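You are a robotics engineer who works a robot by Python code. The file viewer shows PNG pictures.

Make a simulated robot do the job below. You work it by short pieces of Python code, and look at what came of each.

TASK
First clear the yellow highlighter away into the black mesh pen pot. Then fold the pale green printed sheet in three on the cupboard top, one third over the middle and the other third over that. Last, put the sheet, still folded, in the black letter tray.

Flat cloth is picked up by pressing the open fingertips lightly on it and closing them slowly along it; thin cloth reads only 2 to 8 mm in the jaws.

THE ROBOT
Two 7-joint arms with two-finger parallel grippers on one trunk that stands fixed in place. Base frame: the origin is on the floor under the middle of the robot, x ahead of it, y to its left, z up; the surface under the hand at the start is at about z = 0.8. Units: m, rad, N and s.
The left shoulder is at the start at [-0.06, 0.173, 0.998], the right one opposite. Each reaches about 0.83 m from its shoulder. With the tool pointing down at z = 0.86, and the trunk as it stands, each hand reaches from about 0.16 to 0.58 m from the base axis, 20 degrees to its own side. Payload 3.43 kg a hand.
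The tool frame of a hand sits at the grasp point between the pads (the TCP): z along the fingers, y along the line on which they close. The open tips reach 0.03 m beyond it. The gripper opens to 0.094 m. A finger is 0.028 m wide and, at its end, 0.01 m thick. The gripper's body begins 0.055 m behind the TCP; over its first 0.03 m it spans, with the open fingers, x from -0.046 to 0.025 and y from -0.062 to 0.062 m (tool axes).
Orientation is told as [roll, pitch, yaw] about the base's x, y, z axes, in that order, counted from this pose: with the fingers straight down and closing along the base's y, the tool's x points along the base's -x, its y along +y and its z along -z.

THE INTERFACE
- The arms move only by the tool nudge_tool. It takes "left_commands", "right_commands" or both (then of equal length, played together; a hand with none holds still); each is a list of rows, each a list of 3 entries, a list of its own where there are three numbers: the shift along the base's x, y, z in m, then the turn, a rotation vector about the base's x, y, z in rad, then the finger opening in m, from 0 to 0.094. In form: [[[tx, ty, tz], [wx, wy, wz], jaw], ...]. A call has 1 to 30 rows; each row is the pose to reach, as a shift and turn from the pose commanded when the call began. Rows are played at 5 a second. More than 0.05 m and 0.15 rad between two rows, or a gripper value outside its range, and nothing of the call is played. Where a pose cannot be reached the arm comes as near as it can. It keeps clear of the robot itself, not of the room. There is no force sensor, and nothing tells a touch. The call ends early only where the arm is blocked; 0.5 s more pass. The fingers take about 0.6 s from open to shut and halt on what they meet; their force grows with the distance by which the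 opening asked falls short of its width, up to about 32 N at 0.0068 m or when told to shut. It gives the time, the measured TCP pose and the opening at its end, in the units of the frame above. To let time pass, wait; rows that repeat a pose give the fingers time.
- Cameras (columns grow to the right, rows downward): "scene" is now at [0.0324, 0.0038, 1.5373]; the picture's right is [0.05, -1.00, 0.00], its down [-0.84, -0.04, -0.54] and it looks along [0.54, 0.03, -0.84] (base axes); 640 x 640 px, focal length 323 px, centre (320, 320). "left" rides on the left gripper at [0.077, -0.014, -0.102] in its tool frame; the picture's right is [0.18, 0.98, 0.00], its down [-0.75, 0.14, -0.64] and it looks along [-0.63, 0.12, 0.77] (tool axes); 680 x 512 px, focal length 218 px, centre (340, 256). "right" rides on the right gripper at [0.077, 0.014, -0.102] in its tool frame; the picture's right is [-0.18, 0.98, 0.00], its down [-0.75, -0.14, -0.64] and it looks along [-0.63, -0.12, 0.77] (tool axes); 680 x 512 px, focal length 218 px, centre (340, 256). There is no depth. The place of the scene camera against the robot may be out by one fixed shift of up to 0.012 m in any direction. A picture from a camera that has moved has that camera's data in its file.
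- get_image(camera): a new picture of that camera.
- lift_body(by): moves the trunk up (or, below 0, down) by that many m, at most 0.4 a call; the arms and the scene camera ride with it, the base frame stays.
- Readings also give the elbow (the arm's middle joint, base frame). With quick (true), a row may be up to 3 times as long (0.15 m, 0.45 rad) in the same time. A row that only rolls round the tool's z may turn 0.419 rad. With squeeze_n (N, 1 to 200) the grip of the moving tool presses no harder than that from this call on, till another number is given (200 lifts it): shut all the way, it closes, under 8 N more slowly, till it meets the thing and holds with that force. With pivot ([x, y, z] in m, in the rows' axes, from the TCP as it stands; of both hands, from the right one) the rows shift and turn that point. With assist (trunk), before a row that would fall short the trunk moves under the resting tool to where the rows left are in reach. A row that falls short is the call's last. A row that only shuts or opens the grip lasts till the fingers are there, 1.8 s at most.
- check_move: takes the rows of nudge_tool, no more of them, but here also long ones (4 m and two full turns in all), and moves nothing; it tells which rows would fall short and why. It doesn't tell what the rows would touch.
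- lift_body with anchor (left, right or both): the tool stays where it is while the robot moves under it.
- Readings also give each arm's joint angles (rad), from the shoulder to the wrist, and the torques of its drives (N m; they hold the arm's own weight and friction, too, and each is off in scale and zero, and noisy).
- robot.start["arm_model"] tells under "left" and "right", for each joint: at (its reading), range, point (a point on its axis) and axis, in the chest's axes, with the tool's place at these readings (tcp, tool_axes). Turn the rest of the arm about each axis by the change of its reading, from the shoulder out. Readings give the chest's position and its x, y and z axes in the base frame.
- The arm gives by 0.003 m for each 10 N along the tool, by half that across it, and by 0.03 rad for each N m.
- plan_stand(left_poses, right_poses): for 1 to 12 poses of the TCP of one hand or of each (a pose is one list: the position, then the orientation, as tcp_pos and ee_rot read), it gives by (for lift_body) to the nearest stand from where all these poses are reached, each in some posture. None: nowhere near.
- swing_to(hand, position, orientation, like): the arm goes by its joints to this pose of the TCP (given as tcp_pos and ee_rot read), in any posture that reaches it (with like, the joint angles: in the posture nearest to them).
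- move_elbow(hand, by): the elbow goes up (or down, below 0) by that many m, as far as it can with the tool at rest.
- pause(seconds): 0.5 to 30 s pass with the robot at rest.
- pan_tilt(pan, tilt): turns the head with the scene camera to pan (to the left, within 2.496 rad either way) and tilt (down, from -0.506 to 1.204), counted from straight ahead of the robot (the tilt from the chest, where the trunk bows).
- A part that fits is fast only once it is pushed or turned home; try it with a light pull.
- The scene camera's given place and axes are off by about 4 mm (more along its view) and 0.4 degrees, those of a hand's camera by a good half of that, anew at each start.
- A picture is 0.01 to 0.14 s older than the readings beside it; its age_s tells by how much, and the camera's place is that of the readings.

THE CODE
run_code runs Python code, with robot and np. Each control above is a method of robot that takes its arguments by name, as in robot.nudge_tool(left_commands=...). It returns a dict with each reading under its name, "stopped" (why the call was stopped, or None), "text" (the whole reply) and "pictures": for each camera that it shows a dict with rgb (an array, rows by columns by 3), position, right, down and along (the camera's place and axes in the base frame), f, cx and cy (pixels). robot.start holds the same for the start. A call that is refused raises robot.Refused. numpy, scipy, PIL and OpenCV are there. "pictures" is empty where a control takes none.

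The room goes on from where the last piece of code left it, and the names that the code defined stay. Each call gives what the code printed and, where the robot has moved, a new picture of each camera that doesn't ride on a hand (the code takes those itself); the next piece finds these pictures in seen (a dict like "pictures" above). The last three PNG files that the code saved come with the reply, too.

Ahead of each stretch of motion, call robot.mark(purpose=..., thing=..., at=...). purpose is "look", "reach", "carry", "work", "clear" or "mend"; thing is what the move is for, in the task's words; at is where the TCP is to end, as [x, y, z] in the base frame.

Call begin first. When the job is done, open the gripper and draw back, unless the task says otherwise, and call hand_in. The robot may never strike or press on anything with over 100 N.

Request:
begin()

```text
The code runs in /workdir/runs/start0.
time: 0.0
left_tcp_pos: [0.2166, 0.4221, 1.1446]
left_ee_rot: [0.0, 0.0, -0.001]
left_opening: 0.0941
left_joint angles: [0.487, -0.199, 0.042, 1.45, -0.237, 1.597, -0.511]
left_joint torques: [-1.51, -8.89, 1.92, -6.25, -0.06, -0.14, -0.03]
left_elbow: [-0.0381, 0.2725, 1.3079]
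right_tcp_pos: [0.3343, -0.1397, 1.1448]
right_ee_rot: [0.002, 0.0, 0.0]
right_opening: 0.0941
right_joint angles: [-0.401, 0.159, 0.08, 1.339, -0.393, 1.665, 0.421]
right_joint torques: [-3.8, -8.93, 2.78, -5.15, 0.12, 0.12, 0.01]
right_elbow: [0.0598, -0.2459, 1.291]
trunk travel left (down, up): [-0.275, 0.06]
chest position: [-0.0897, -0.001, 1.0028]
chest axes: [[0.9891, -0.0002, -0.1472], [0.0002, 1.0, 0.0], [0.1472, 0.0, 0.9891]]
head pan, tilt: [0.049, 1.005]
at 0 s; pictures: scene
```

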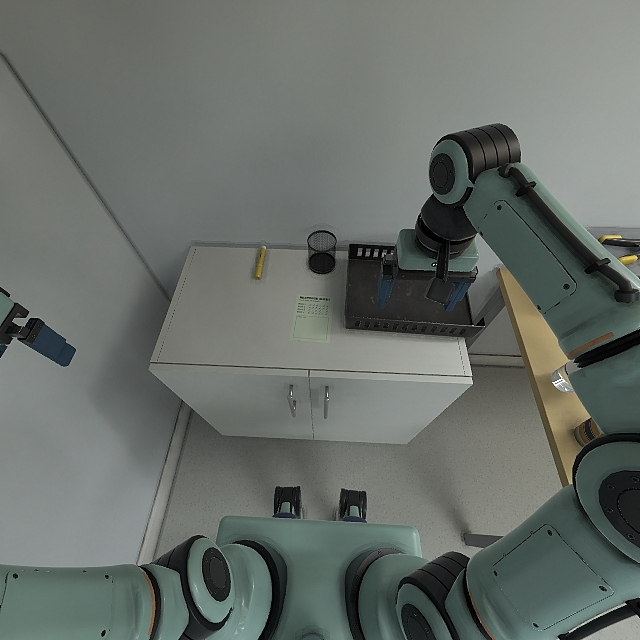

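```python
from PIL import Image
import json
print(robot.start.keys())
S=robot.start['pictures']['scene']
print({k:v for k,v in S.items() if k!='rgb'})
def save(p,name,crop=None,sc=1):
    im=Image.fromarray(p['rgb'] if isinstance(p,dict) else p)
    if crop: im=im.crop(crop)
    im=im.resize((int(im.width*sc),int(im.height*sc)),Image.LANCZOS)
    im.save(name)
save(S,'a.png',(220,200,500,400),4)
r=robot.get_image(camera='right'); print(r.keys())
R0=r['pictures']['right']; save(R0,'b.png',None,1.5)
L0=robot.get_image(camera='left')['pictures']['left']; save(L0,'c.png',None,1.5)
print(robot.start['arm_model'])
```

```text
dict_keys(['stopped', 'text', 'time', 'left_tcp_pos', 'left_ee_rot', 'left_opening', 'left_joint angles', 'left_joint torques', 'left_elbow', 'right_tcp_pos', 'right_ee_rot', 'right_opening', 'right_joint angles', 'right_joint torques', 'right_elbow', 'trunk travel left (down, up)', 'chest position', 'chest axes', 'head pan, tilt', 'pictures', 'arm_model'])
{'position': array([0.0324, 0.0038, 1.5373]), 'right': array([ 0.0495, -0.9988,  0.    ]), 'down': array([-0.8429, -0.0418, -0.5365]), 'along': array([ 0.5358,  0.0265, -0.8439]), 'f': 323.3, 'cx': 320.0, 'cy': 320.0, 'age_s': 0.034}
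dict_keys(['stopped', 'text', 'taken', 'pictures'])
{'left': {'at': [0.48607, -0.19827, 0.04102, 1.45107, -0.23736, 1.59663, -0.51208], 'range': [[-2.25147, 2.25147], [-1.46608, 2.05949], [-2.56563, 2.56563], [0.03491, 2.56563], [-2.86234, 2.86234], [-2.00713, 2.00713], [-3.00197, 3.00197]], 'point': [[0.03, 0.1192, -0.1485], [0.03, 0.1734, 0.0], [0.0132, 0.1976, 0.0921], [0.0053, 0.2704, 0.3085], [0.0771, 0.3239, 0.3566], [0.2508, 0.423, 0.3877], [0.2611, 0.423, 0.3185]], 'axis': [[0.0, 0.3429, 0.9394], [-0.4672, 0.8306, -0.3032], [0.1741, -0.2497, -0.9525], [-0.4312, 0.8503, -0.3018], [-0.8581, -0.4898, -0.154], [-0.4846, 0.8717, -0.0721], [-0.1473, -0.0001, 0.9891]], 'slides': [False, False, False, False, False, False, False], 'tcp': [0.281, 0.423, 0.185], 'tool_axes': [[-0.9891, 0.0, -0.1473], [0.0, 1.0, 0.0001], [0.1473, 0.0001, -0.9891]]}, 'right': {'at': [-0.40125, 0.15865, 0.07994, 1.33797, -0.39183, 1.66539, 0.42028], 'range': [[-2.25147, 2.25147], [-1.46608, 2.05949], [-2.56563, 2.56563], [0.03491, 2.56563], [-2.86234, 2.86234], [-2.00713, 2.00713], [-3.00197, 3.00197]], 'point': [[0.03, -0.1192, -0.1485], [0.03, -0.1734, 0.0], [0.0441, -0.2006, 0.0918], [0.1079, -0.2468, 0.3062], [0.19, -0.2217, 0.3606], [0.3691, -0.1395, 0.4067], [0.3795, -0.1395, 0.3375]], 'axis': [[0.0, 0.3429, -0.9394], [-0.3906, 0.8648, 0.3157], [0.1454, -0.2807, 0.9487], [-0.4618, 0.8288, 0.3159], [0.8849, 0.4062, 0.2278], [-0.4037, 0.9129, -0.0597], [0.1476, 0.0006, -0.9891]], 'slides': [False, False, False, False, False, False, False], 'tcp': [0.3994, -0.1394, 0.2039], 'tool_axes': [[-0.9891, -0.0002, -0.1476], [-0.0003, 1.0, 0.0005], [0.1476, 0.0006, -0.9891]]}}
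at 0 s; pictures: a.png, b.png, c.png
```

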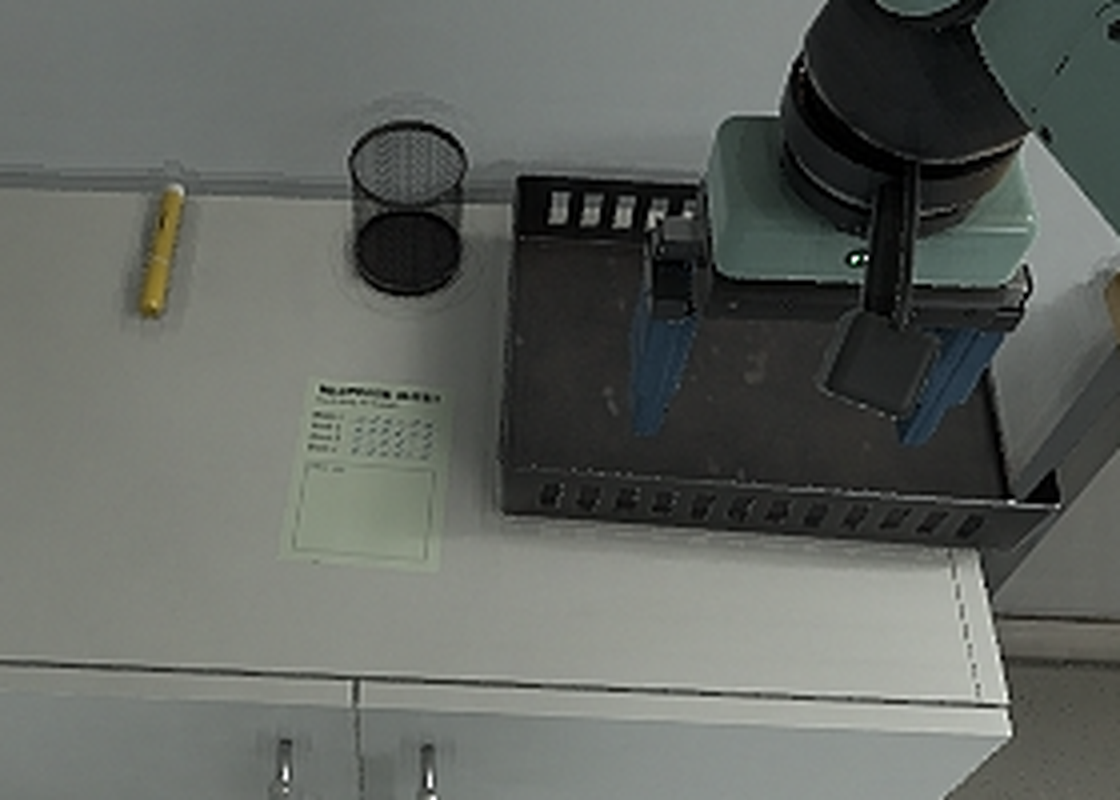

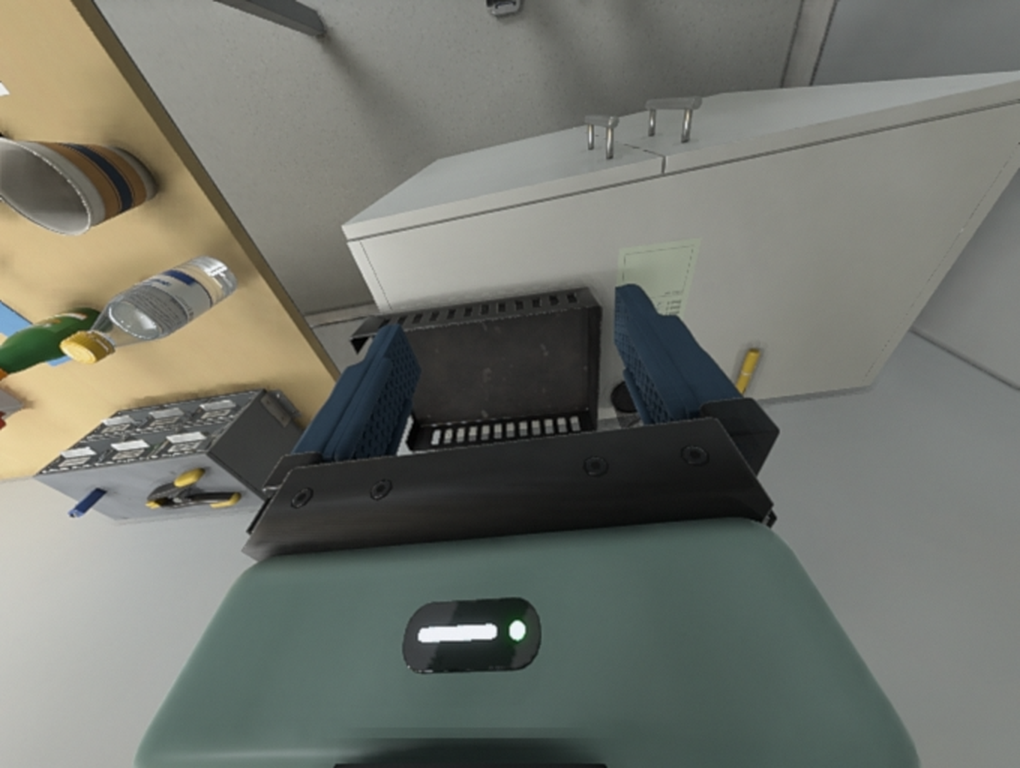

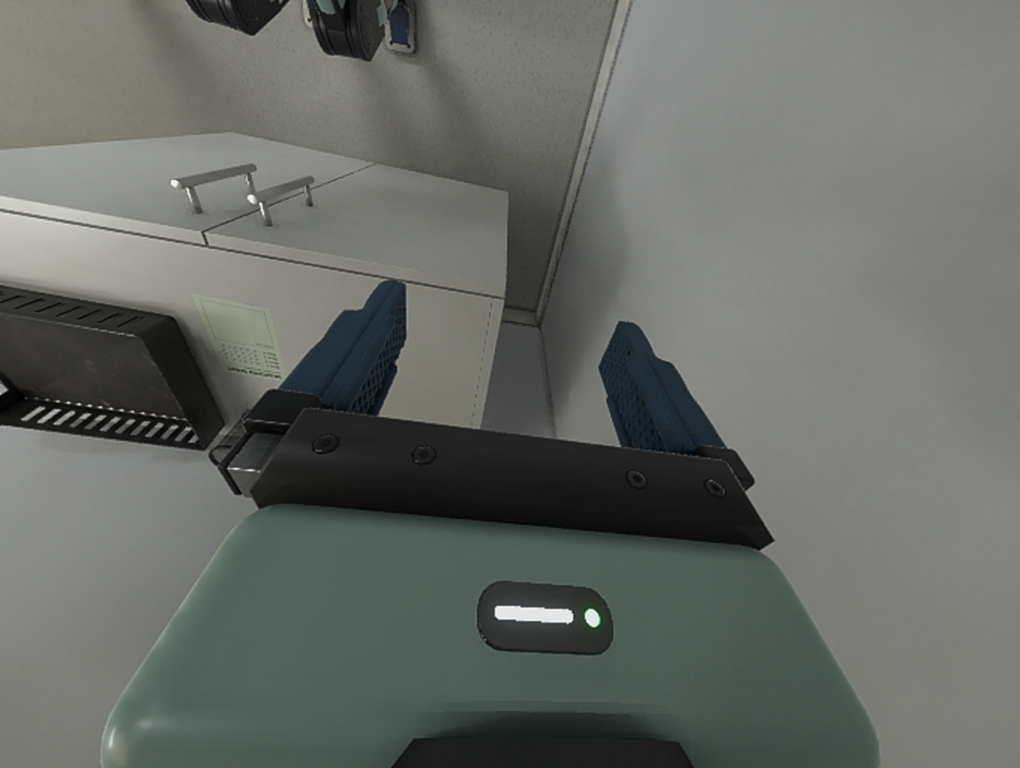

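```python
import cv2
from scipy.spatial.transform import Rotation as Rot
def ray(p,u,v):
    d=p['along']+p['right']*(u-p['cx'])/p['f']+p['down']*(v-p['cy'])/p['f']
    return np.array(p['position']),d/np.linalg.norm(d)
def onz(p,u,v,z):
    o,d=ray(p,u,v); return o+d*(z-o[2])/d[2]
def proj(p,X):
    d=np.array(X)-p['position']; w=d@p['along']
    return np.array([p['cx']+p['f']*(d@p['right'])/w,p['cy']+p['f']*(d@p['down'])/w])
def tri(obs):
    A=np.zeros((3,3));b=np.zeros(3)
    for p,u,v in obs:
        o,d=ray(p,u,v);M=np.eye(3)-np.outer(d,d);A+=M;b+=M@o
    X=np.linalg.solve(A,b)
    return X,[np.round(proj(p,X)-[u,v],1) for p,u,v in obs]
def zoom(p,name,crop,sc,step=10,gain=1.0,marks=()):
    x0,y0,x1,y1=crop
    a=np.clip(p['rgb'][y0:y1,x0:x1].astype(float)*gain,0,255).astype(np.uint8)
    a=cv2.resize(a,None,fx=sc,fy=sc,interpolation=cv2.INTER_CUBIC)
    for x in range((x0//step+1)*step,x1,step):
        X=int((x-x0+0.5)*sc); cv2.line(a,(X,0),(X,8),(255,0,0),1); cv2.putText(a,str(x),(X-12,20),0,0.4,(255,0,0),1)
    for y in range((y0//step+1)*step,y1,step):
        Y=int((y-y0+0.5)*sc); cv2.line(a,(0,Y),(8,Y),(255,0,0),1); cv2.putText(a,str(y),(10,Y+4),0,0.4,(255,0,0),1)
    for m in marks:
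        u,v=proj(p,m); cv2.circle(a,(int((u-x0+0.5)*sc),int((v-y0+0.5)*sc)),3,(255,0,255),-1)
    Image.fromarray(a).save(name)
zoom(S,'a.png',(240,220,360,390),6,gain=1.3)
zoom(R0,'b.png',(390,90,530,290),5,gain=1.2)
zoom(L0,'c.png',(100,130,220,310),6,gain=1.3)
for p in (L0,R0): print({k:v for k,v in p.items() if k!='rgb'})
```

```text
{'position': array([0.1384, 0.4088, 1.2451]), 'right': array([-1.833e-01,  9.830e-01,  1.000e-04]), 'down': array([0.753 , 0.1403, 0.6428]), 'along': array([ 0.6319,  0.1178, -0.766 ]), 'f': 217.5, 'cx': 340.0, 'cy': 256.0, 'age_s': 0.043}
{'position': array([ 0.2584, -0.1248,  1.2467]), 'right': array([0.184 , 0.9829, 0.001 ]), 'down': array([ 0.753 , -0.1416,  0.6425]), 'along': array([ 0.6318, -0.1175, -0.7662]), 'f': 217.5, 'cx': 340.0, 'cy': 256.0, 'age_s': 0.037}
at 0 s; pictures: a.png, b.png, c.png
```

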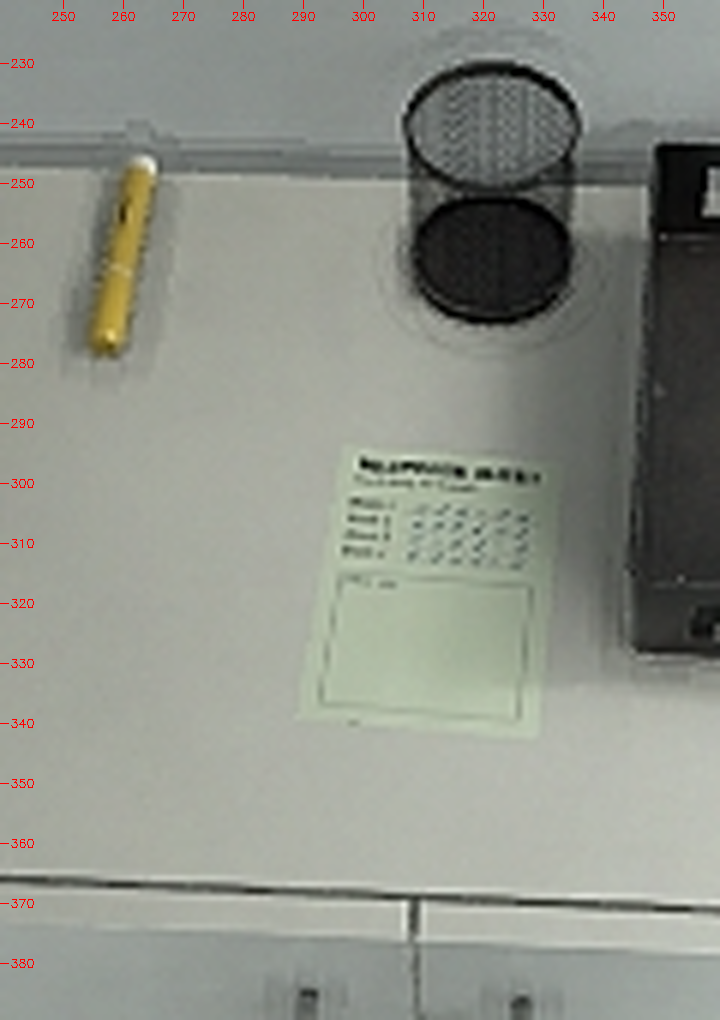

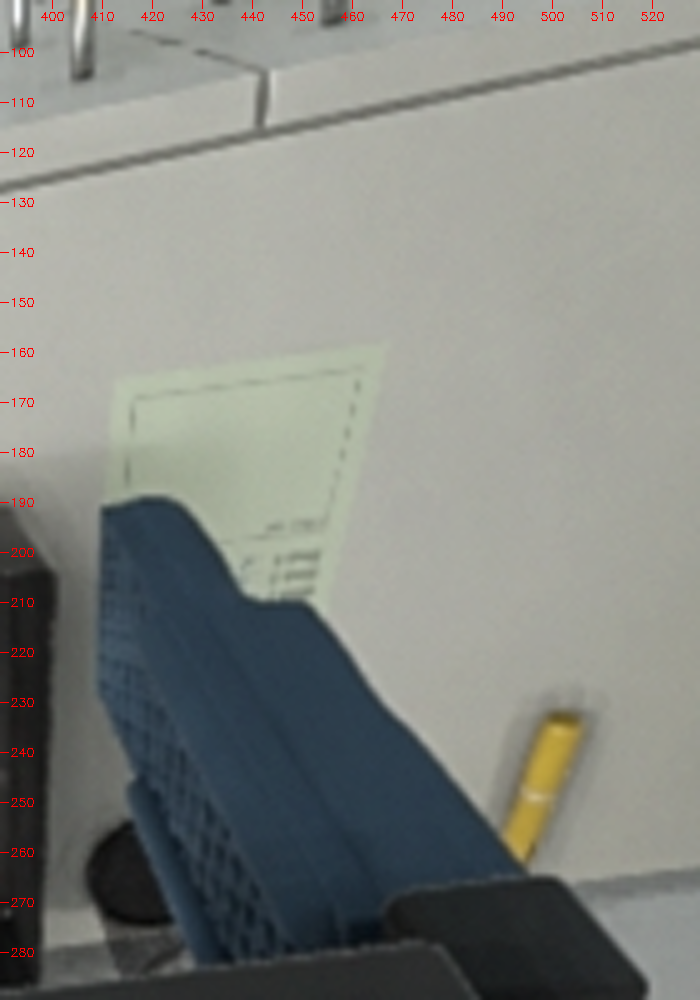

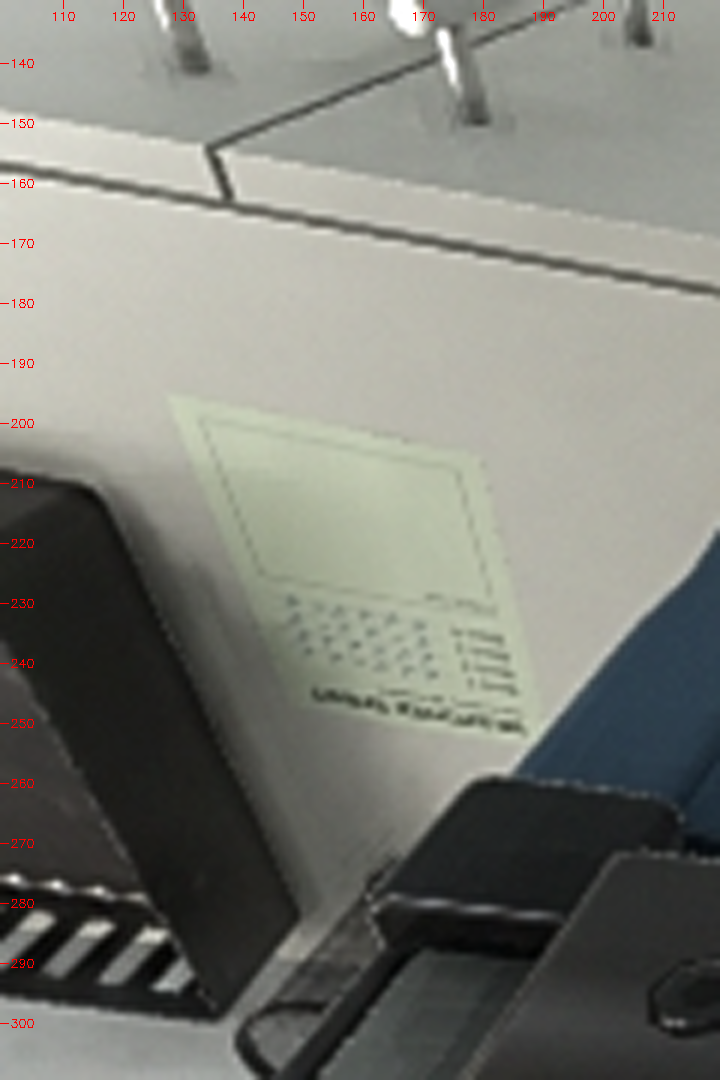

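```python
pts={'gap':[(S,308.3,369),(R0,441.7,115.7),(L0,137.7,163.5)],
'nr':[(S,329,342.5),(R0,412.5,165.7),(L0,127.3,195)],
'nl':[(S,289,339),(R0,467,158.5),(L0,179.3,205.3)],
'fr':[(S,333,296.3),(L0,149,249)],
'fl':[(S,296.7,293.5),(L0,191,254)],
'pen_near':[(S,257,277.5),(R0,502.3,233)],
'pen_band':[(S,259,264.3),(R0,497,249)]}
for k,o in pts.items():
    X,e=tri(o); print(k,X.round(4),e)
    if len(o)==3: print('   hands',tri(o[1:])[0].round(4))
for z in (0.79,0.8):
  print(z)
  for k,o in pts.items(): print(k,[onz(p,u,v,z).round(4)[:2] for p,u,v in o])
```

```text
gap [0.3484 0.0435 0.8014] [array([1.9, 2.8]), array([2.7, 1.1]), array([0.9, 2.2])]
   hands [0.3464 0.0401 0.7974]
nr [ 0.4244 -0.0047  0.802 ] [array([1.9, 2.6]), array([2.1, 0.7]), array([0.9, 2.2])]
   hands [ 0.4227 -0.0083  0.7982]
nl [0.4299 0.099  0.8018] [array([1.8, 2.5]), array([2.1, 0.6]), array([0.9, 2.1])]
   hands [0.4282 0.096  0.7984]
fr [ 0.5684 -0.0066  0.811 ] [array([0.3, 1.5]), array([0.2, 1.7])]
fl [0.5695 0.0943 0.8115] [array([0.4, 2.5]), array([0.2, 2.7])]
pen_near [0.6401 0.2213 0.7924] [array([-0. ,  1.5]), array([0.2, 1.8])]
pen_band [0.6958 0.2246 0.7886] [array([-0.1,  1.4]), array([0.1, 1.6])]
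0.79
gap [array([0.3605, 0.0493]), array([0.3482, 0.0429]), array([0.3495, 0.034 ])]
nr [array([4.382e-01, 2.000e-04]), array([ 0.4267, -0.0059]), array([ 0.4269, -0.0158])]
nl [array([0.4434, 0.1061]), array([0.4325, 0.1006]), array([0.4325, 0.0902])]
fr [array([ 0.5893, -0.006 ]), array([ 0.583, -0.025])]
fl [array([0.5942, 0.099 ]), array([0.5809, 0.0805])]
pen_near [array([0.6479, 0.2228]), array([0.6362, 0.2209])]
pen_band [array([0.7004, 0.2247]), array([0.6885, 0.2218])]
0.8
gap [array([0.3561, 0.0487]), array([0.3463, 0.0393]), array([0.3449, 0.0422])]
nr [array([4.328e-01, 3.000e-04]), array([ 0.423 , -0.0085]), array([ 0.4206, -0.0064])]
nl [array([0.4379, 0.1047]), array([0.4287, 0.0956]), array([0.426 , 0.0972])]
fr [array([ 0.5818, -0.0059]), array([ 0.5732, -0.0155])]
fl [array([0.5866, 0.0977]), array([0.5711, 0.0877])]
pen_near [array([0.6396, 0.2199]), array([0.628 , 0.2134])]
pen_band [array([0.6914, 0.2218]), array([0.6791, 0.2142])]
at 0 s; pictures: none, as the robot has not moved
```

```python
# fit the scene camera shift
import copy
ref={k:tri(pts[k][1:])[0] for k in ('gap','nr','nl')}
for k in ref: print(k,proj(S,ref[k])-pts[k][0][1:])
Sc=dict(S); Sc['position']=S['position']+np.array([-0.0105,-0.009,0.0])
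for k in ref: print(k,proj(Sc,ref[k])-pts[k][0][1:])
Z=0.798
for n,u,v,z in [('pen far',263.5,246,Z+0.009),('pen near',257,278,Z+0.009),('pot bottom c',321.5,263,Z),('pot bl',308,263,Z),('pot br',335,263,Z),('back edge',280,248.5,Z),('back edge',340,250.5,Z),('front edge',250,374,Z),('front edge',355,378,Z),('fr',333,296.3,Z),('fl',296.7,293.5,Z)]:
    print(n,onz(Sc,u,v,z).round(4))
for z in (0.88,0.89,0.9,0.91): print(z,onz(Sc,321.5,240.5,z).round(4),np.linalg.norm(onz(Sc,307,240.5,z)-onz(Sc,336.3,240.5,z)))
zoom(S,'a.png',(330,220,510,400),5,gain=1.8)
zoom(R0,'b.png',(220,170,440,320),5,gain=1.8)
zoom(S,'c.png',(130,210,350,400),4,step=20,gain=1.3)
```

```text
gap [3.26800673 4.26155975]
nr [3.18080264 3.91210291]
nl [3.04172891 3.72993821]
gap [-0.09528219  0.13948513]
nr [-0.17021113  0.16957291]
nl [-0.00850853  0.0374048 ]
pen far [0.7512 0.2081 0.807 ]
pen near [0.6215 0.2085 0.807 ]
pot bottom c [0.6974 0.0236 0.798 ]
pot bl [0.6954 0.0648 0.798 ]
pot br [ 0.6994 -0.0175  0.798 ]
back edge [0.7519 0.1572 0.798 ]
back edge [ 0.7526 -0.0319  0.798 ]
front edge [0.3262 0.1815 0.798 ]
front edge [ 0.3285 -0.0753  0.798 ]
fr [ 0.5728 -0.0149  0.798 ]
fl [0.5776 0.089  0.798 ]
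0.88 [0.7081 0.0245 0.88  ] 0.08367057967039218
0.89 [0.6977 0.024  0.89  ] 0.08239763611843125
0.9 [0.6872 0.0236 0.9   ] 0.08112469256647034
0.91 [0.6768 0.0231 0.91  ] 0.0798517490145094
at 0 s; pictures: a.png, b.png, c.png
```

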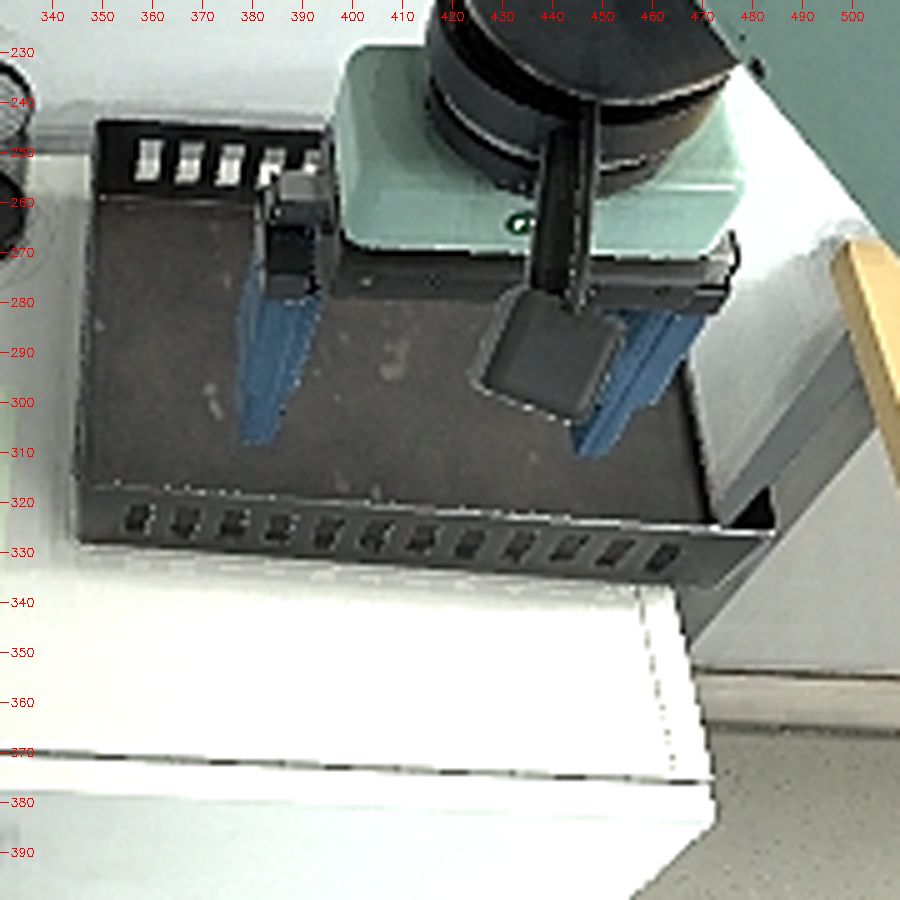

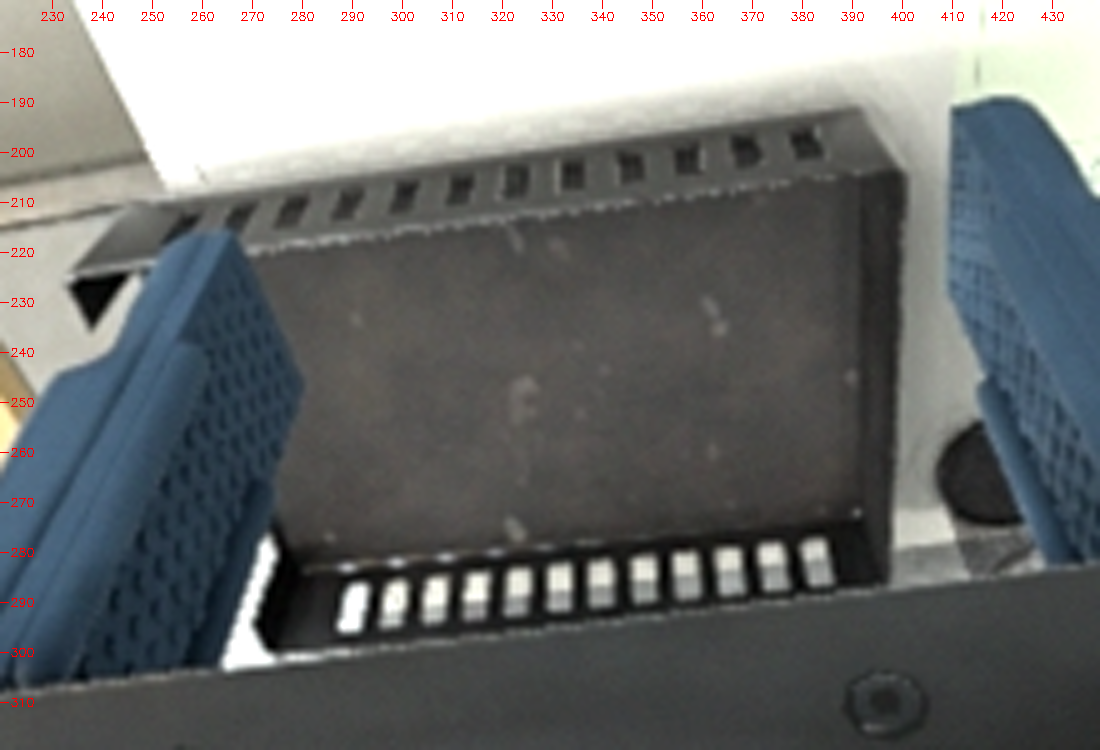

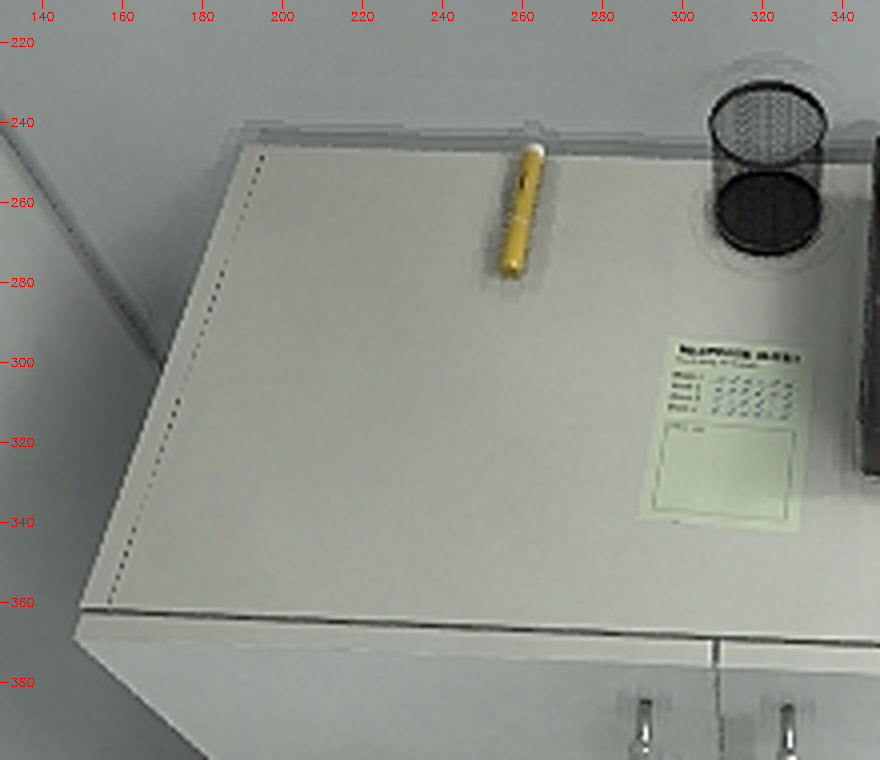

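```python
R0m=np.diag([-1.,1,-1])
def Rof(rpy): return Rot.from_euler('xyz',rpy).as_matrix()@R0m
def rpyof(R): return Rot.from_matrix(R@R0m).as_euler('xyz')
def frame(z,x):
    z=np.array(z,float);z/=np.linalg.norm(z);x=np.array(x,float);x=x-z*(x@z);x/=np.linalg.norm(x)
    return np.column_stack([x,np.cross(z,x),z])
st=dict(robot.start)
AM=robot.start['arm_model']
def fk(h,q,s=None,full=False):
    s=s or st
    m=AM[h];T=np.eye(4);P=[]
    for i in range(7):
        p=np.array(m['point'][i]);a=np.array(m['axis'][i]);a=a/np.linalg.norm(a)
        P.append(T[:3,:3]@p+T[:3,3])
        Ri=Rot.from_rotvec(a*(q[i]-m['at'][i])).as_matrix()
        Ti=np.eye(4);Ti[:3,:3]=Ri;Ti[:3,3]=p-Ri@p;T=T@Ti
    C=np.array(s['chest axes']).T;c=np.array(s['chest position'])
    pos=C@(T[:3,:3]@np.array(m['tcp'])+T[:3,3])+c
    R=C@T[:3,:3]@np.array(m['tool_axes']).T
    if full: return pos,R,[C@p+c for p in P]
    return pos,R
for h in ('left','right'):
    p,R,P=fk(h,st[h+'_joint angles'],full=True);print(p.round(4),R.round(3),np.round(P,3))
for n,u,v,z in [('tray nl bottom',345.5,328,Z),('tray nr bottom',472,336.5,Z),('tray fl floor',348.5,259,Z+.003)]: print(n,onz(Sc,u,v,z).round(4))
print(tri([(Sc,345.7,316.5),(R0,400.5,204)]),tri([(Sc,484.5,525),(R0,233,224)]) if 0 else '',tri([(Sc,484.5,325),(R0,233,224)]))
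print('cupboard left',onz(Sc,148,369,Z),'right',onz(Sc,473,383,Z))
th=np.radians(30)
Rg=frame([np.sin(th),0,-np.cos(th)],[-1,0,0])
pg=[0.635,0.2085,0.828]
for a in (-20,-35,-50):
    a=np.radians(a)
    Rr=frame([np.cos(a)*np.cos(th),np.sin(a)*np.cos(th),-np.sin(th)],[0,0,1])
    r=robot.plan_stand(left_poses=[list(pg)+list(rpyof(Rg)),[0.697,0.024,1.03]+list(rpyof(Rr)),[0.697,0.024,0.92]+list(rpyof(Rr))])
    print(r['text'])
```

```text
[0.2155 0.4219 1.145 ] [[-1.    -0.001  0.001]
 [-0.001  1.     0.001]
 [-0.001  0.001 -1.   ]] [[-0.082  0.118  0.852]
 [-0.06   0.172  0.998]
 [-0.063  0.197  1.092]
 [-0.039  0.269  1.307]
 [ 0.039  0.323  1.344]
 [ 0.215  0.422  1.35 ]
 [ 0.215  0.422  1.28 ]]
[ 0.3354 -0.1406  1.1453] [[-1.     0.     0.   ]
 [ 0.     1.    -0.001]
 [-0.    -0.001 -1.   ]] [[-0.082 -0.12   0.852]
 [-0.06  -0.174  0.998]
 [-0.033 -0.202  1.087]
 [ 0.062 -0.248  1.29 ]
 [ 0.151 -0.223  1.331]
 [ 0.335 -0.14   1.35 ]
 [ 0.335 -0.141  1.28 ]]
tray nl bottom [ 0.4694 -0.0512  0.798 ]
tray nr bottom [ 0.4598 -0.383   0.798 ]
tray fl floor [ 0.7151 -0.0584  0.801 ]
(array([ 0.46548909, -0.04671023,  0.8637548 ]), [array([-0.2, -0.8]), array([-0.5, -1. ])])  (array([ 0.44691923, -0.37886113,  0.87316157]), [array([-0.7,  0.7]), array([-0.7,  1. ])])
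cupboard left [0.32691186 0.43551305 0.798     ] right [ 0.3297764  -0.35933783  0.798     ]
by: None
by: None
by: None
at 0 s; pictures: scene
```

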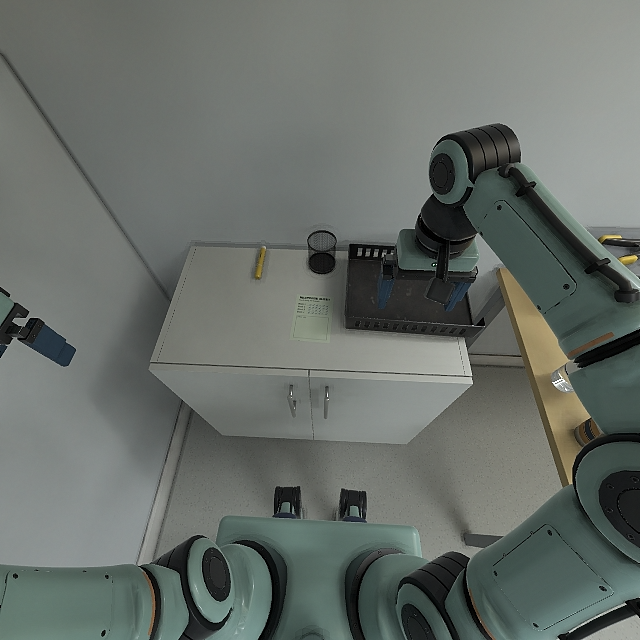

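```python
from scipy.optimize import least_squares
def ik(h,p,R,q0=None,s=None,w=0.002):
    s=s or st
    q0=np.array(s[h+'_joint angles'] if q0 is None else q0,float)
    rg=np.array(AM[h]['range'])
    def f(q):
        pp,RR=fk(h,q,s)
        return np.r_[pp-p,0.2*Rot.from_matrix(RR@R.T).as_rotvec(),w*(q-q0)]
    r=least_squares(f,np.clip(q0,rg[:,0]+0.031,rg[:,1]-0.031),bounds=(rg[:,0]+0.03,rg[:,1]-0.03))
    e=f(r.x);return r.x,np.linalg.norm(e[:3]),np.linalg.norm(e[3:6])/0.2
def ps(h,poses):
    return robot.plan_stand(**{h+'_poses':[list(map(float,p))+list(map(float,rpyof(R))) for p,R in poses]})['text']
for t in (20,25,30,35,40,45):
    th=np.radians(t)
    Rg=frame([np.sin(th),0,-np.cos(th)],[-1,0,0])
    pg=np.array([0.645,0.2085,0.807])-0.012*Rg[:,2]
    q,e,er=ik('left',pg,Rg); print(t,q.round(2),round(e,4),round(er,3),ps('left',[(pg,Rg)]))
    for a in (-10,-30,-50):
        a=np.radians(a)
        Rr=frame([np.cos(a)*np.cos(th),np.sin(a)*np.cos(th),-np.sin(th)],[0,0,1])
        o=[]
        for z in (1.02,0.92):
            p=np.array([0.697,0.024,z])-0.012*Rr[:,2]
            o.append(ps('left',[(p,Rr)]))
        print('    ',round(np.degrees(a)),o)
```

```text
20 [-0.01  1.28 -0.03  0.24 -0.32  1.1  -0.02] 0.0041 0.02 by: None
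     -10 ['by: 0.0', 'by: 0.0']
     -30 ['by: 0.0', 'by: 0.0']
     -50 ['by: None', 'by: None']
25 [-0.01  1.12 -0.04  0.58 -0.34  0.85  0.04] 0.0001 0.0 by: None
     -10 ['by: 0.0', 'by: 0.0']
     -30 ['by: None', 'by: 0.0']
     -50 ['by: None', 'by: None']
30 [-0.02  1.03 -0.09  0.81 -0.35  0.64  0.09] 0.0 0.0 by: None
     -10 ['by: None', 'by: 0.0']
     -30 ['by: None', 'by: None']
     -50 ['by: None', 'by: None']
35 [-0.06  0.97 -0.16  0.97 -0.31  0.45  0.11] 0.0 0.0 by: 0.0
     -10 ['by: None', 'by: None']
     -30 ['by: None', 'by: None']
     -50 ['by: None', 'by: None']
40 [-0.11  0.94 -0.27  1.09 -0.2   0.27  0.06] 0.0 0.0 by: 0.0
     -10 ['by: None', 'by: None']
     -30 ['by: None', 'by: None']
     -50 ['by: None', 'by: None']
45 [-0.14  0.93 -0.33  1.19 -0.02  0.1  -0.08] 0.0 0.0 by: 0.0
     -10 ['by: None', 'by: None']
     -30 ['by: None', 'by: None']
     -50 ['by: None', 'by: None']
at 0 s; pictures: scene
```

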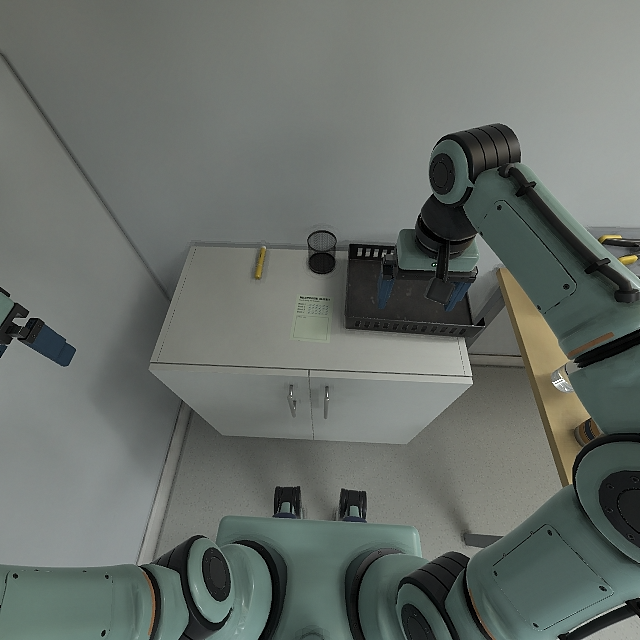

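```python
from scipy.spatial.transform import Slerp, RotationSpline
from scipy.interpolate import CubicSpline, PchipInterpolator
cmd={h:[np.array(st[h+'_tcp_pos'],float),Rof(st[h+'_ee_rot']),0.094] for h in ('left','right')}
cmd['left'][1]=R0m.copy(); cmd['right'][1]=R0m.copy()
def curve(start,wps):
    W=[start]+list(wps)
    P=np.array([w[0] for w in W],float);Rs=Rot.from_matrix([w[1] for w in W]);J=np.array([w[2] for w in W],float)
    d=[max(np.linalg.norm(P[i+1]-P[i])/0.05,(Rs[i+1]*Rs[i].inv()).magnitude()/0.15,0.3) for i in range(len(W)-1)]
    t=np.r_[0,np.cumsum(d)]
    fp=PchipInterpolator(t,P);fr=Slerp(t,Rs);fj=PchipInterpolator(t,J)
    return (lambda s:(fp(s*t[-1]),fr(min(s*t[-1],t[-1])).as_matrix(),float(fj(s*t[-1])))),t[-1]
def ease(n,a=0.25):
    u=(np.arange(n)+0.5)/n; v=np.minimum(1,np.minimum(u,1-u)/a+0.15); return np.cumsum(v)/v.sum()
def steps(start,poses):
    W=[start]+list(poses)
    return max(np.linalg.norm(W[i+1][0]-W[i][0]) for i in range(len(poses))),max(Rot.from_matrix(W[i+1][1]@W[i][1].T).magnitude() for i in range(len(poses)))
def plan(n=None,v=0.045,w=0.14,**kw):
    cs={h:curve(cmd[h],wp) for h,wp in kw.items()}
    m=n or 2
    while True:
        out={h:[c[0](min(s,1)) for s in ease(m)] for h,c in cs.items()}
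        ss=[steps(cmd[h],o) for h,o in out.items()]
        if all(a<=v and b<=w for a,b in ss): return out
        m+=1
def rows(h,poses):
    p0,R0_,_=cmd[h]
    return [[list(map(float,p-p0)),list(map(float,Rot.from_matrix(R@R0_.T).as_rotvec())),float(np.clip(j,0,0.094))] for p,R,j in poses]
def check(out):
    n=len(next(iter(out.values()))); idx=np.unique(np.linspace(0,n-1,min(n,30)).round().astype(int))
    r=robot.check_move(**{h+'_commands':rows(h,[o[i] for i in idx]) for h,o in out.items()}); print(n,'rows:',r['text'])
def upd(r):
    for k,v in r.items():
        if k not in ('pictures','text'): st[k]=v
def report(hs=('left','right')):
    for h in hs:
        e=Rot.from_matrix(Rof(st[h+'_ee_rot'])@cmd[h][1].T).as_rotvec()
        print(h,'pos',st[h+'_tcp_pos'],'err',(np.array(st[h+'_tcp_pos'])-cmd[h][0]).round(4),'rot err',e.round(3),'open',st[h+'_opening'],'\n   q',st[h+'_joint angles'],'\n   tau',st[h+'_joint torques'],'elbow',st[h+'_elbow'])
    print('t',st['time'],'chest',st['chest position'])
def play(out,quiet=False,**kw):
    n=len(next(iter(out.values())))
    k=int(np.ceil(n/30)); b=np.linspace(0,n,k+1).round().astype(int)
    for a,c in zip(b[:-1],b[1:]):
        r=robot.nudge_tool(**{h+'_commands':rows(h,o[a:c]) for h,o in out.items()},**kw)
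        upd(r)
        if r['stopped']:
            print('STOPPED',r['text'])
            for h in out: cmd[h]=[np.array(st[h+'_tcp_pos'],float),Rof(st[h+'_ee_rot']),out[h][c-1][2]]
            return r
        for h,o in out.items(): cmd[h]=[np.array(o[c-1][0]),np.array(o[c-1][1]),o[c-1][2]]
    if not quiet: report(out.keys())
    return r
def pic(c):
    p=robot.get_image(camera=c)['pictures'][c]
    if c=='scene': p=dict(p);p['position']=p['position']+np.array([-0.0105,-0.009,0.0])
    return p
th=np.radians(35)
Rg=frame([np.sin(th),0,-np.cos(th)],[-1,0,0])
grip_t=np.array([0.005,0,0.021])
pg=np.array([0.642,0.2085,0.8075])-Rg@grip_t
print(pg,ps('left',[(pg,Rg)]))
for lean in (10,15,20):
  for a in (-20,-30,-40):
    el=th-np.radians(lean);aa=np.radians(a)
    Rr=frame([np.cos(aa)*np.cos(el),np.sin(aa)*np.cos(el),-np.sin(el)],[0,0,1])
    pd=Rr@Rg.T@np.array([1,0,0])
    tip=np.array([0.697,0.024,0.812])+0.018*np.array([np.cos(aa),np.sin(aa),0])
    p1=tip-0.109*pd-Rr@grip_t
    p0=p1-0.10*pd
    print(lean,a,p1.round(3),p0.round(3),ps('left',[(p1,Rr)]),ps('left',[(p0,Rr)]),np.degrees(Rot.from_matrix(Rr@Rg.T).magnitude()).round())
out=plan(left=[(pg-0.085*Rg[:,2],Rg,0.055)]); check(out)
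```

```text
[0.63405066 0.2085     0.82757008] by: 0.0
10 -20 [0.676 0.032 0.924] [0.66  0.037 1.022] by: 0.0 by: 0.0 167.0
10 -30 [0.678 0.035 0.924] [0.663 0.044 1.022] by: 0.0 by: 0.0 161.0
10 -40 [0.68  0.038 0.924] [0.667 0.049 1.022] by: None by: None 155.0
15 -20 [0.667 0.035 0.92 ] [0.643 0.044 1.016] by: 0.0 by: 0.0 168.0
15 -30 [0.67 0.04 0.92] [0.647 0.053 1.016] by: 0.0 by: 0.0 162.0
15 -40 [0.673 0.044 0.92 ] [0.653 0.061 1.016] by: 0.0 by: 0.0 156.0
20 -20 [0.659 0.038 0.915] [0.626 0.05  1.009] by: 0.0 by: 0.0 169.0
20 -30 [0.662 0.044 0.915] [0.632 0.062 1.009] by: 0.0 by: 0.0 163.0
20 -40 [0.666 0.05  0.915] [0.64  0.072 1.009] by: 0.0 by: 0.0 157.0
14 rows: every row is in reach
at 0 s; pictures: scene
```

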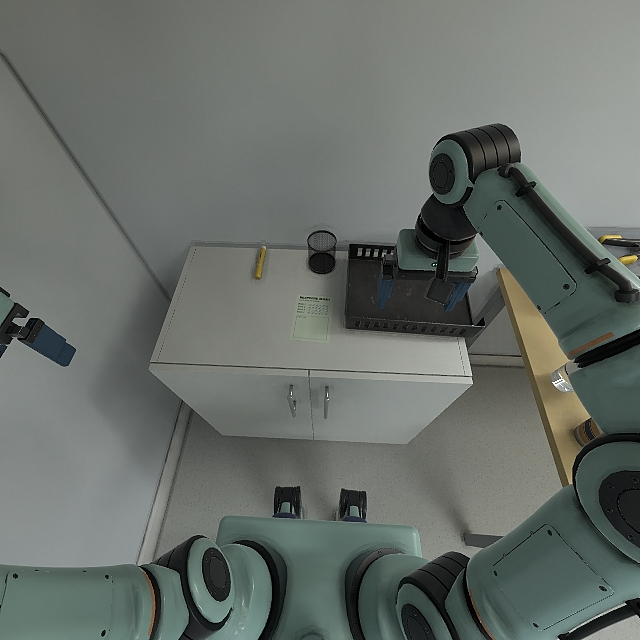

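```python
robot.mark(purpose='reach',thing='yellow highlighter',at=list(map(float,pg)))
play(out)
L1=pic('left'); S1=pic('scene')
zoom(L1,'a.png',(0,0,680,400),2,step=40,gain=1.2,marks=[[0.6215,0.2085,0.807],[0.7512,0.2081,0.807],[0.697,0.024,0.89],[0.5776,0.089,Z]])
```

```text
left pos [0.5846, 0.2097, 0.8958] err [-0.0007  0.0012 -0.0014] rot err [-0.002  0.001  0.001] open 0.055 
   q [0.028, 0.658, 0.093, 1.326, -0.749, 0.485, 0.435] 
   tau [-6.61, -17.88, 2.71, -5.9, -0.22, -0.81, -0.02] elbow [0.1976, 0.2579, 1.1806]
t 3.5 chest [-0.0897, -0.001, 1.0028]
at 4 s; pictures: scene, a.png
```

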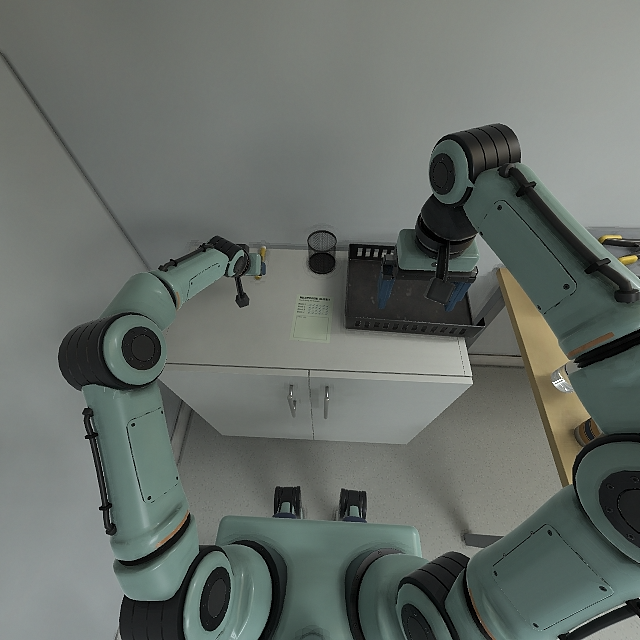

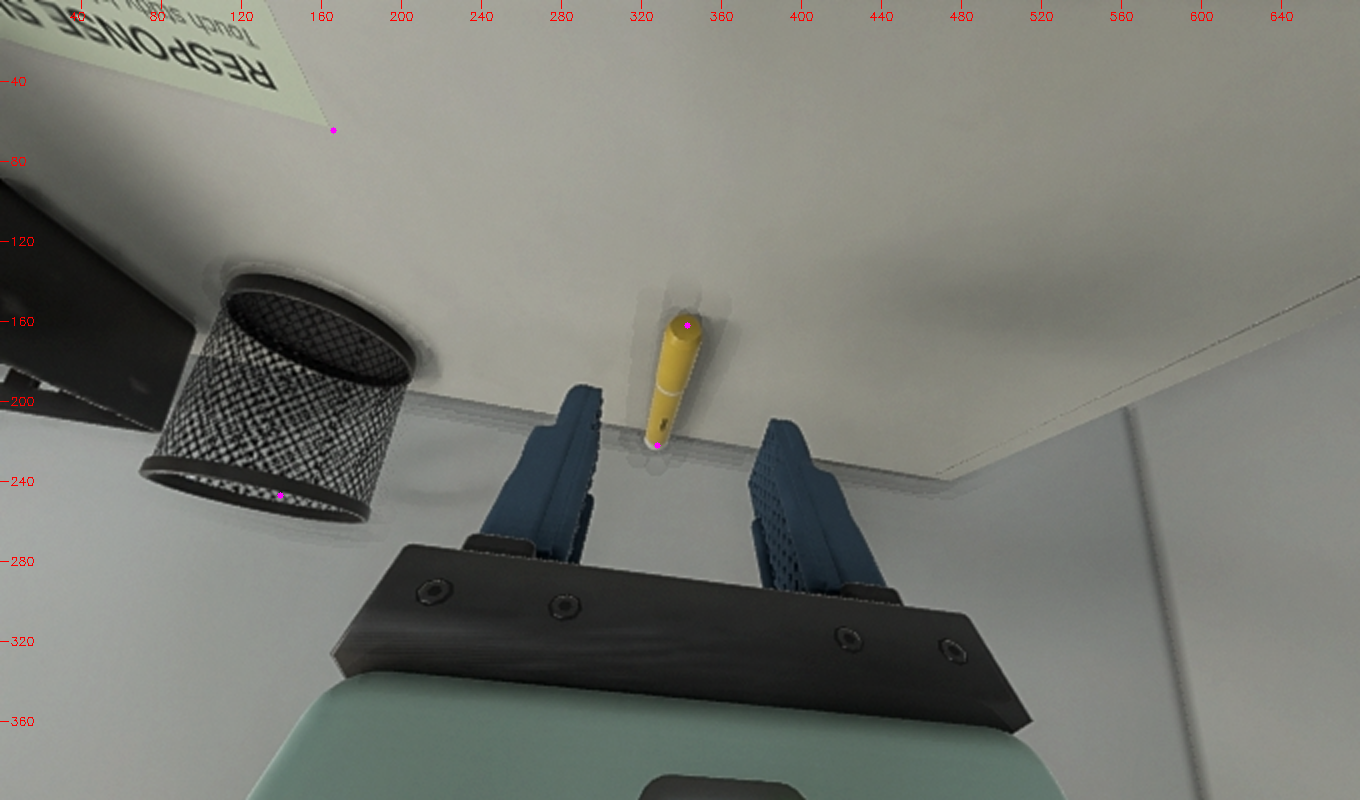

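```python
zoom(L1,'a.png',(230,140,460,310),6,step=10,gain=1.6)
pL=np.array(st['left_tcp_pos']);RL=Rof(st['left_ee_rot'])
def ontool(p,u,v,pt,Rt,ax,val):
    o,d=ray(p,u,v);o=Rt.T@(o-pt);d=Rt.T@d;return o+d*(val-o[ax])/d[ax]
for u,v in [(387,209),(374,240),(379,260),(375,262)]: print(ontool(L1,u,v,pL,RL,1,0.0275).round(4))
print(tri([(L1,165,63.5),(Sc,296.7,293.5),(L0,191,254)]))
print(tri([(L1,342,163),(R0,502.3,233),(Sc,257,278)]))
print(tri([(L1,328,221),(Sc,263.5,246)]))
```

```text
[0.0171 0.0275 0.0254]
[-0.011   0.0275  0.0296]
[-0.0097  0.0275  0.0055]
[-0.0165  0.0275  0.0111]
(array([0.57511645, 0.08820018, 0.79892721]), [array([-3.4, -2.2]), array([0.2, 0.5]), array([0.8, 0.9])])
(array([0.62123095, 0.20769879, 0.80798884]), [array([ 0.3, -0.3]), array([ 0.2, -0. ]), array([ 0.2, -0.1])])
(array([0.75332983, 0.20829806, 0.80455226]), [array([0.3, 0.2]), array([0.2, 0.1])])
at 4 s; pictures: a.png
```

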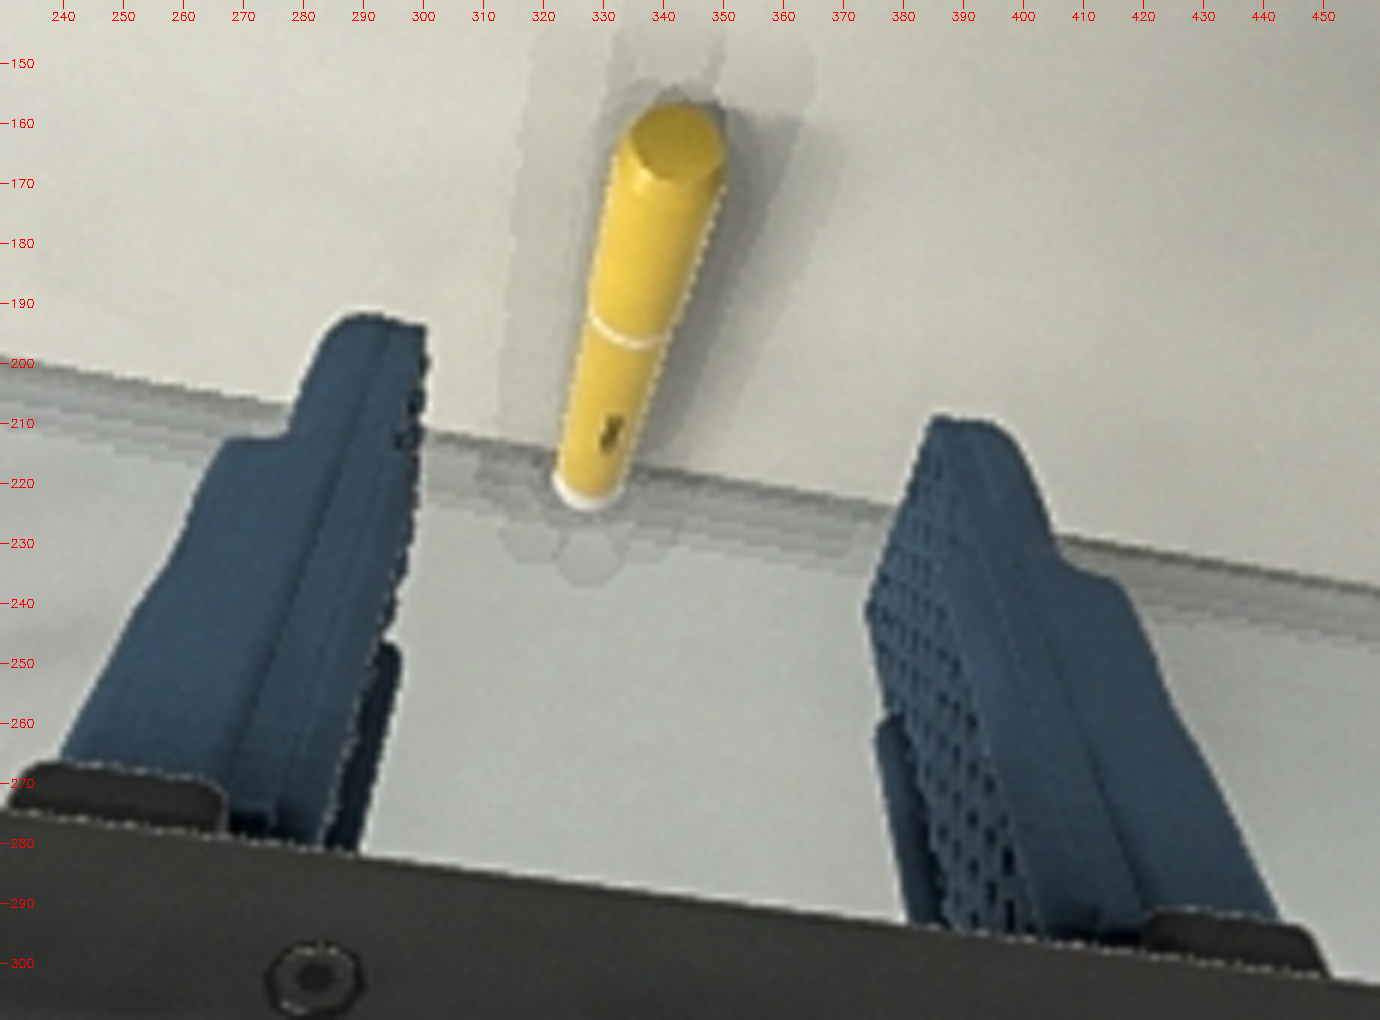

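```python
pg=np.array([0.634,0.2075,0.8332])
out=plan(left=[(pg,Rg,0.045)],v=0.025)
out['left']+= [(pg,Rg,0.0)]
check(out)
play(out)
L2=pic('left')
zoom(L2,'a.png',(180,100,520,340),4,step=20,gain=1.4)
```

```text
5 rows: every row is in reach
left pos [0.6326, 0.2085, 0.8322] err [-0.0014  0.001  -0.001 ] rot err [-0.    -0.001 -0.001] open 0.0158 
   q [0.063, 0.918, 0.12, 1.025, -0.723, 0.503, 0.349] 
   tau [-7.78, -19.49, 2.35, -5.52, -0.2, -0.68, 0.0] elbow [0.2376, 0.2424, 1.11]
t 5.2 chest [-0.0897, -0.0011, 1.0028]
at 5 s; pictures: scene, a.png
```

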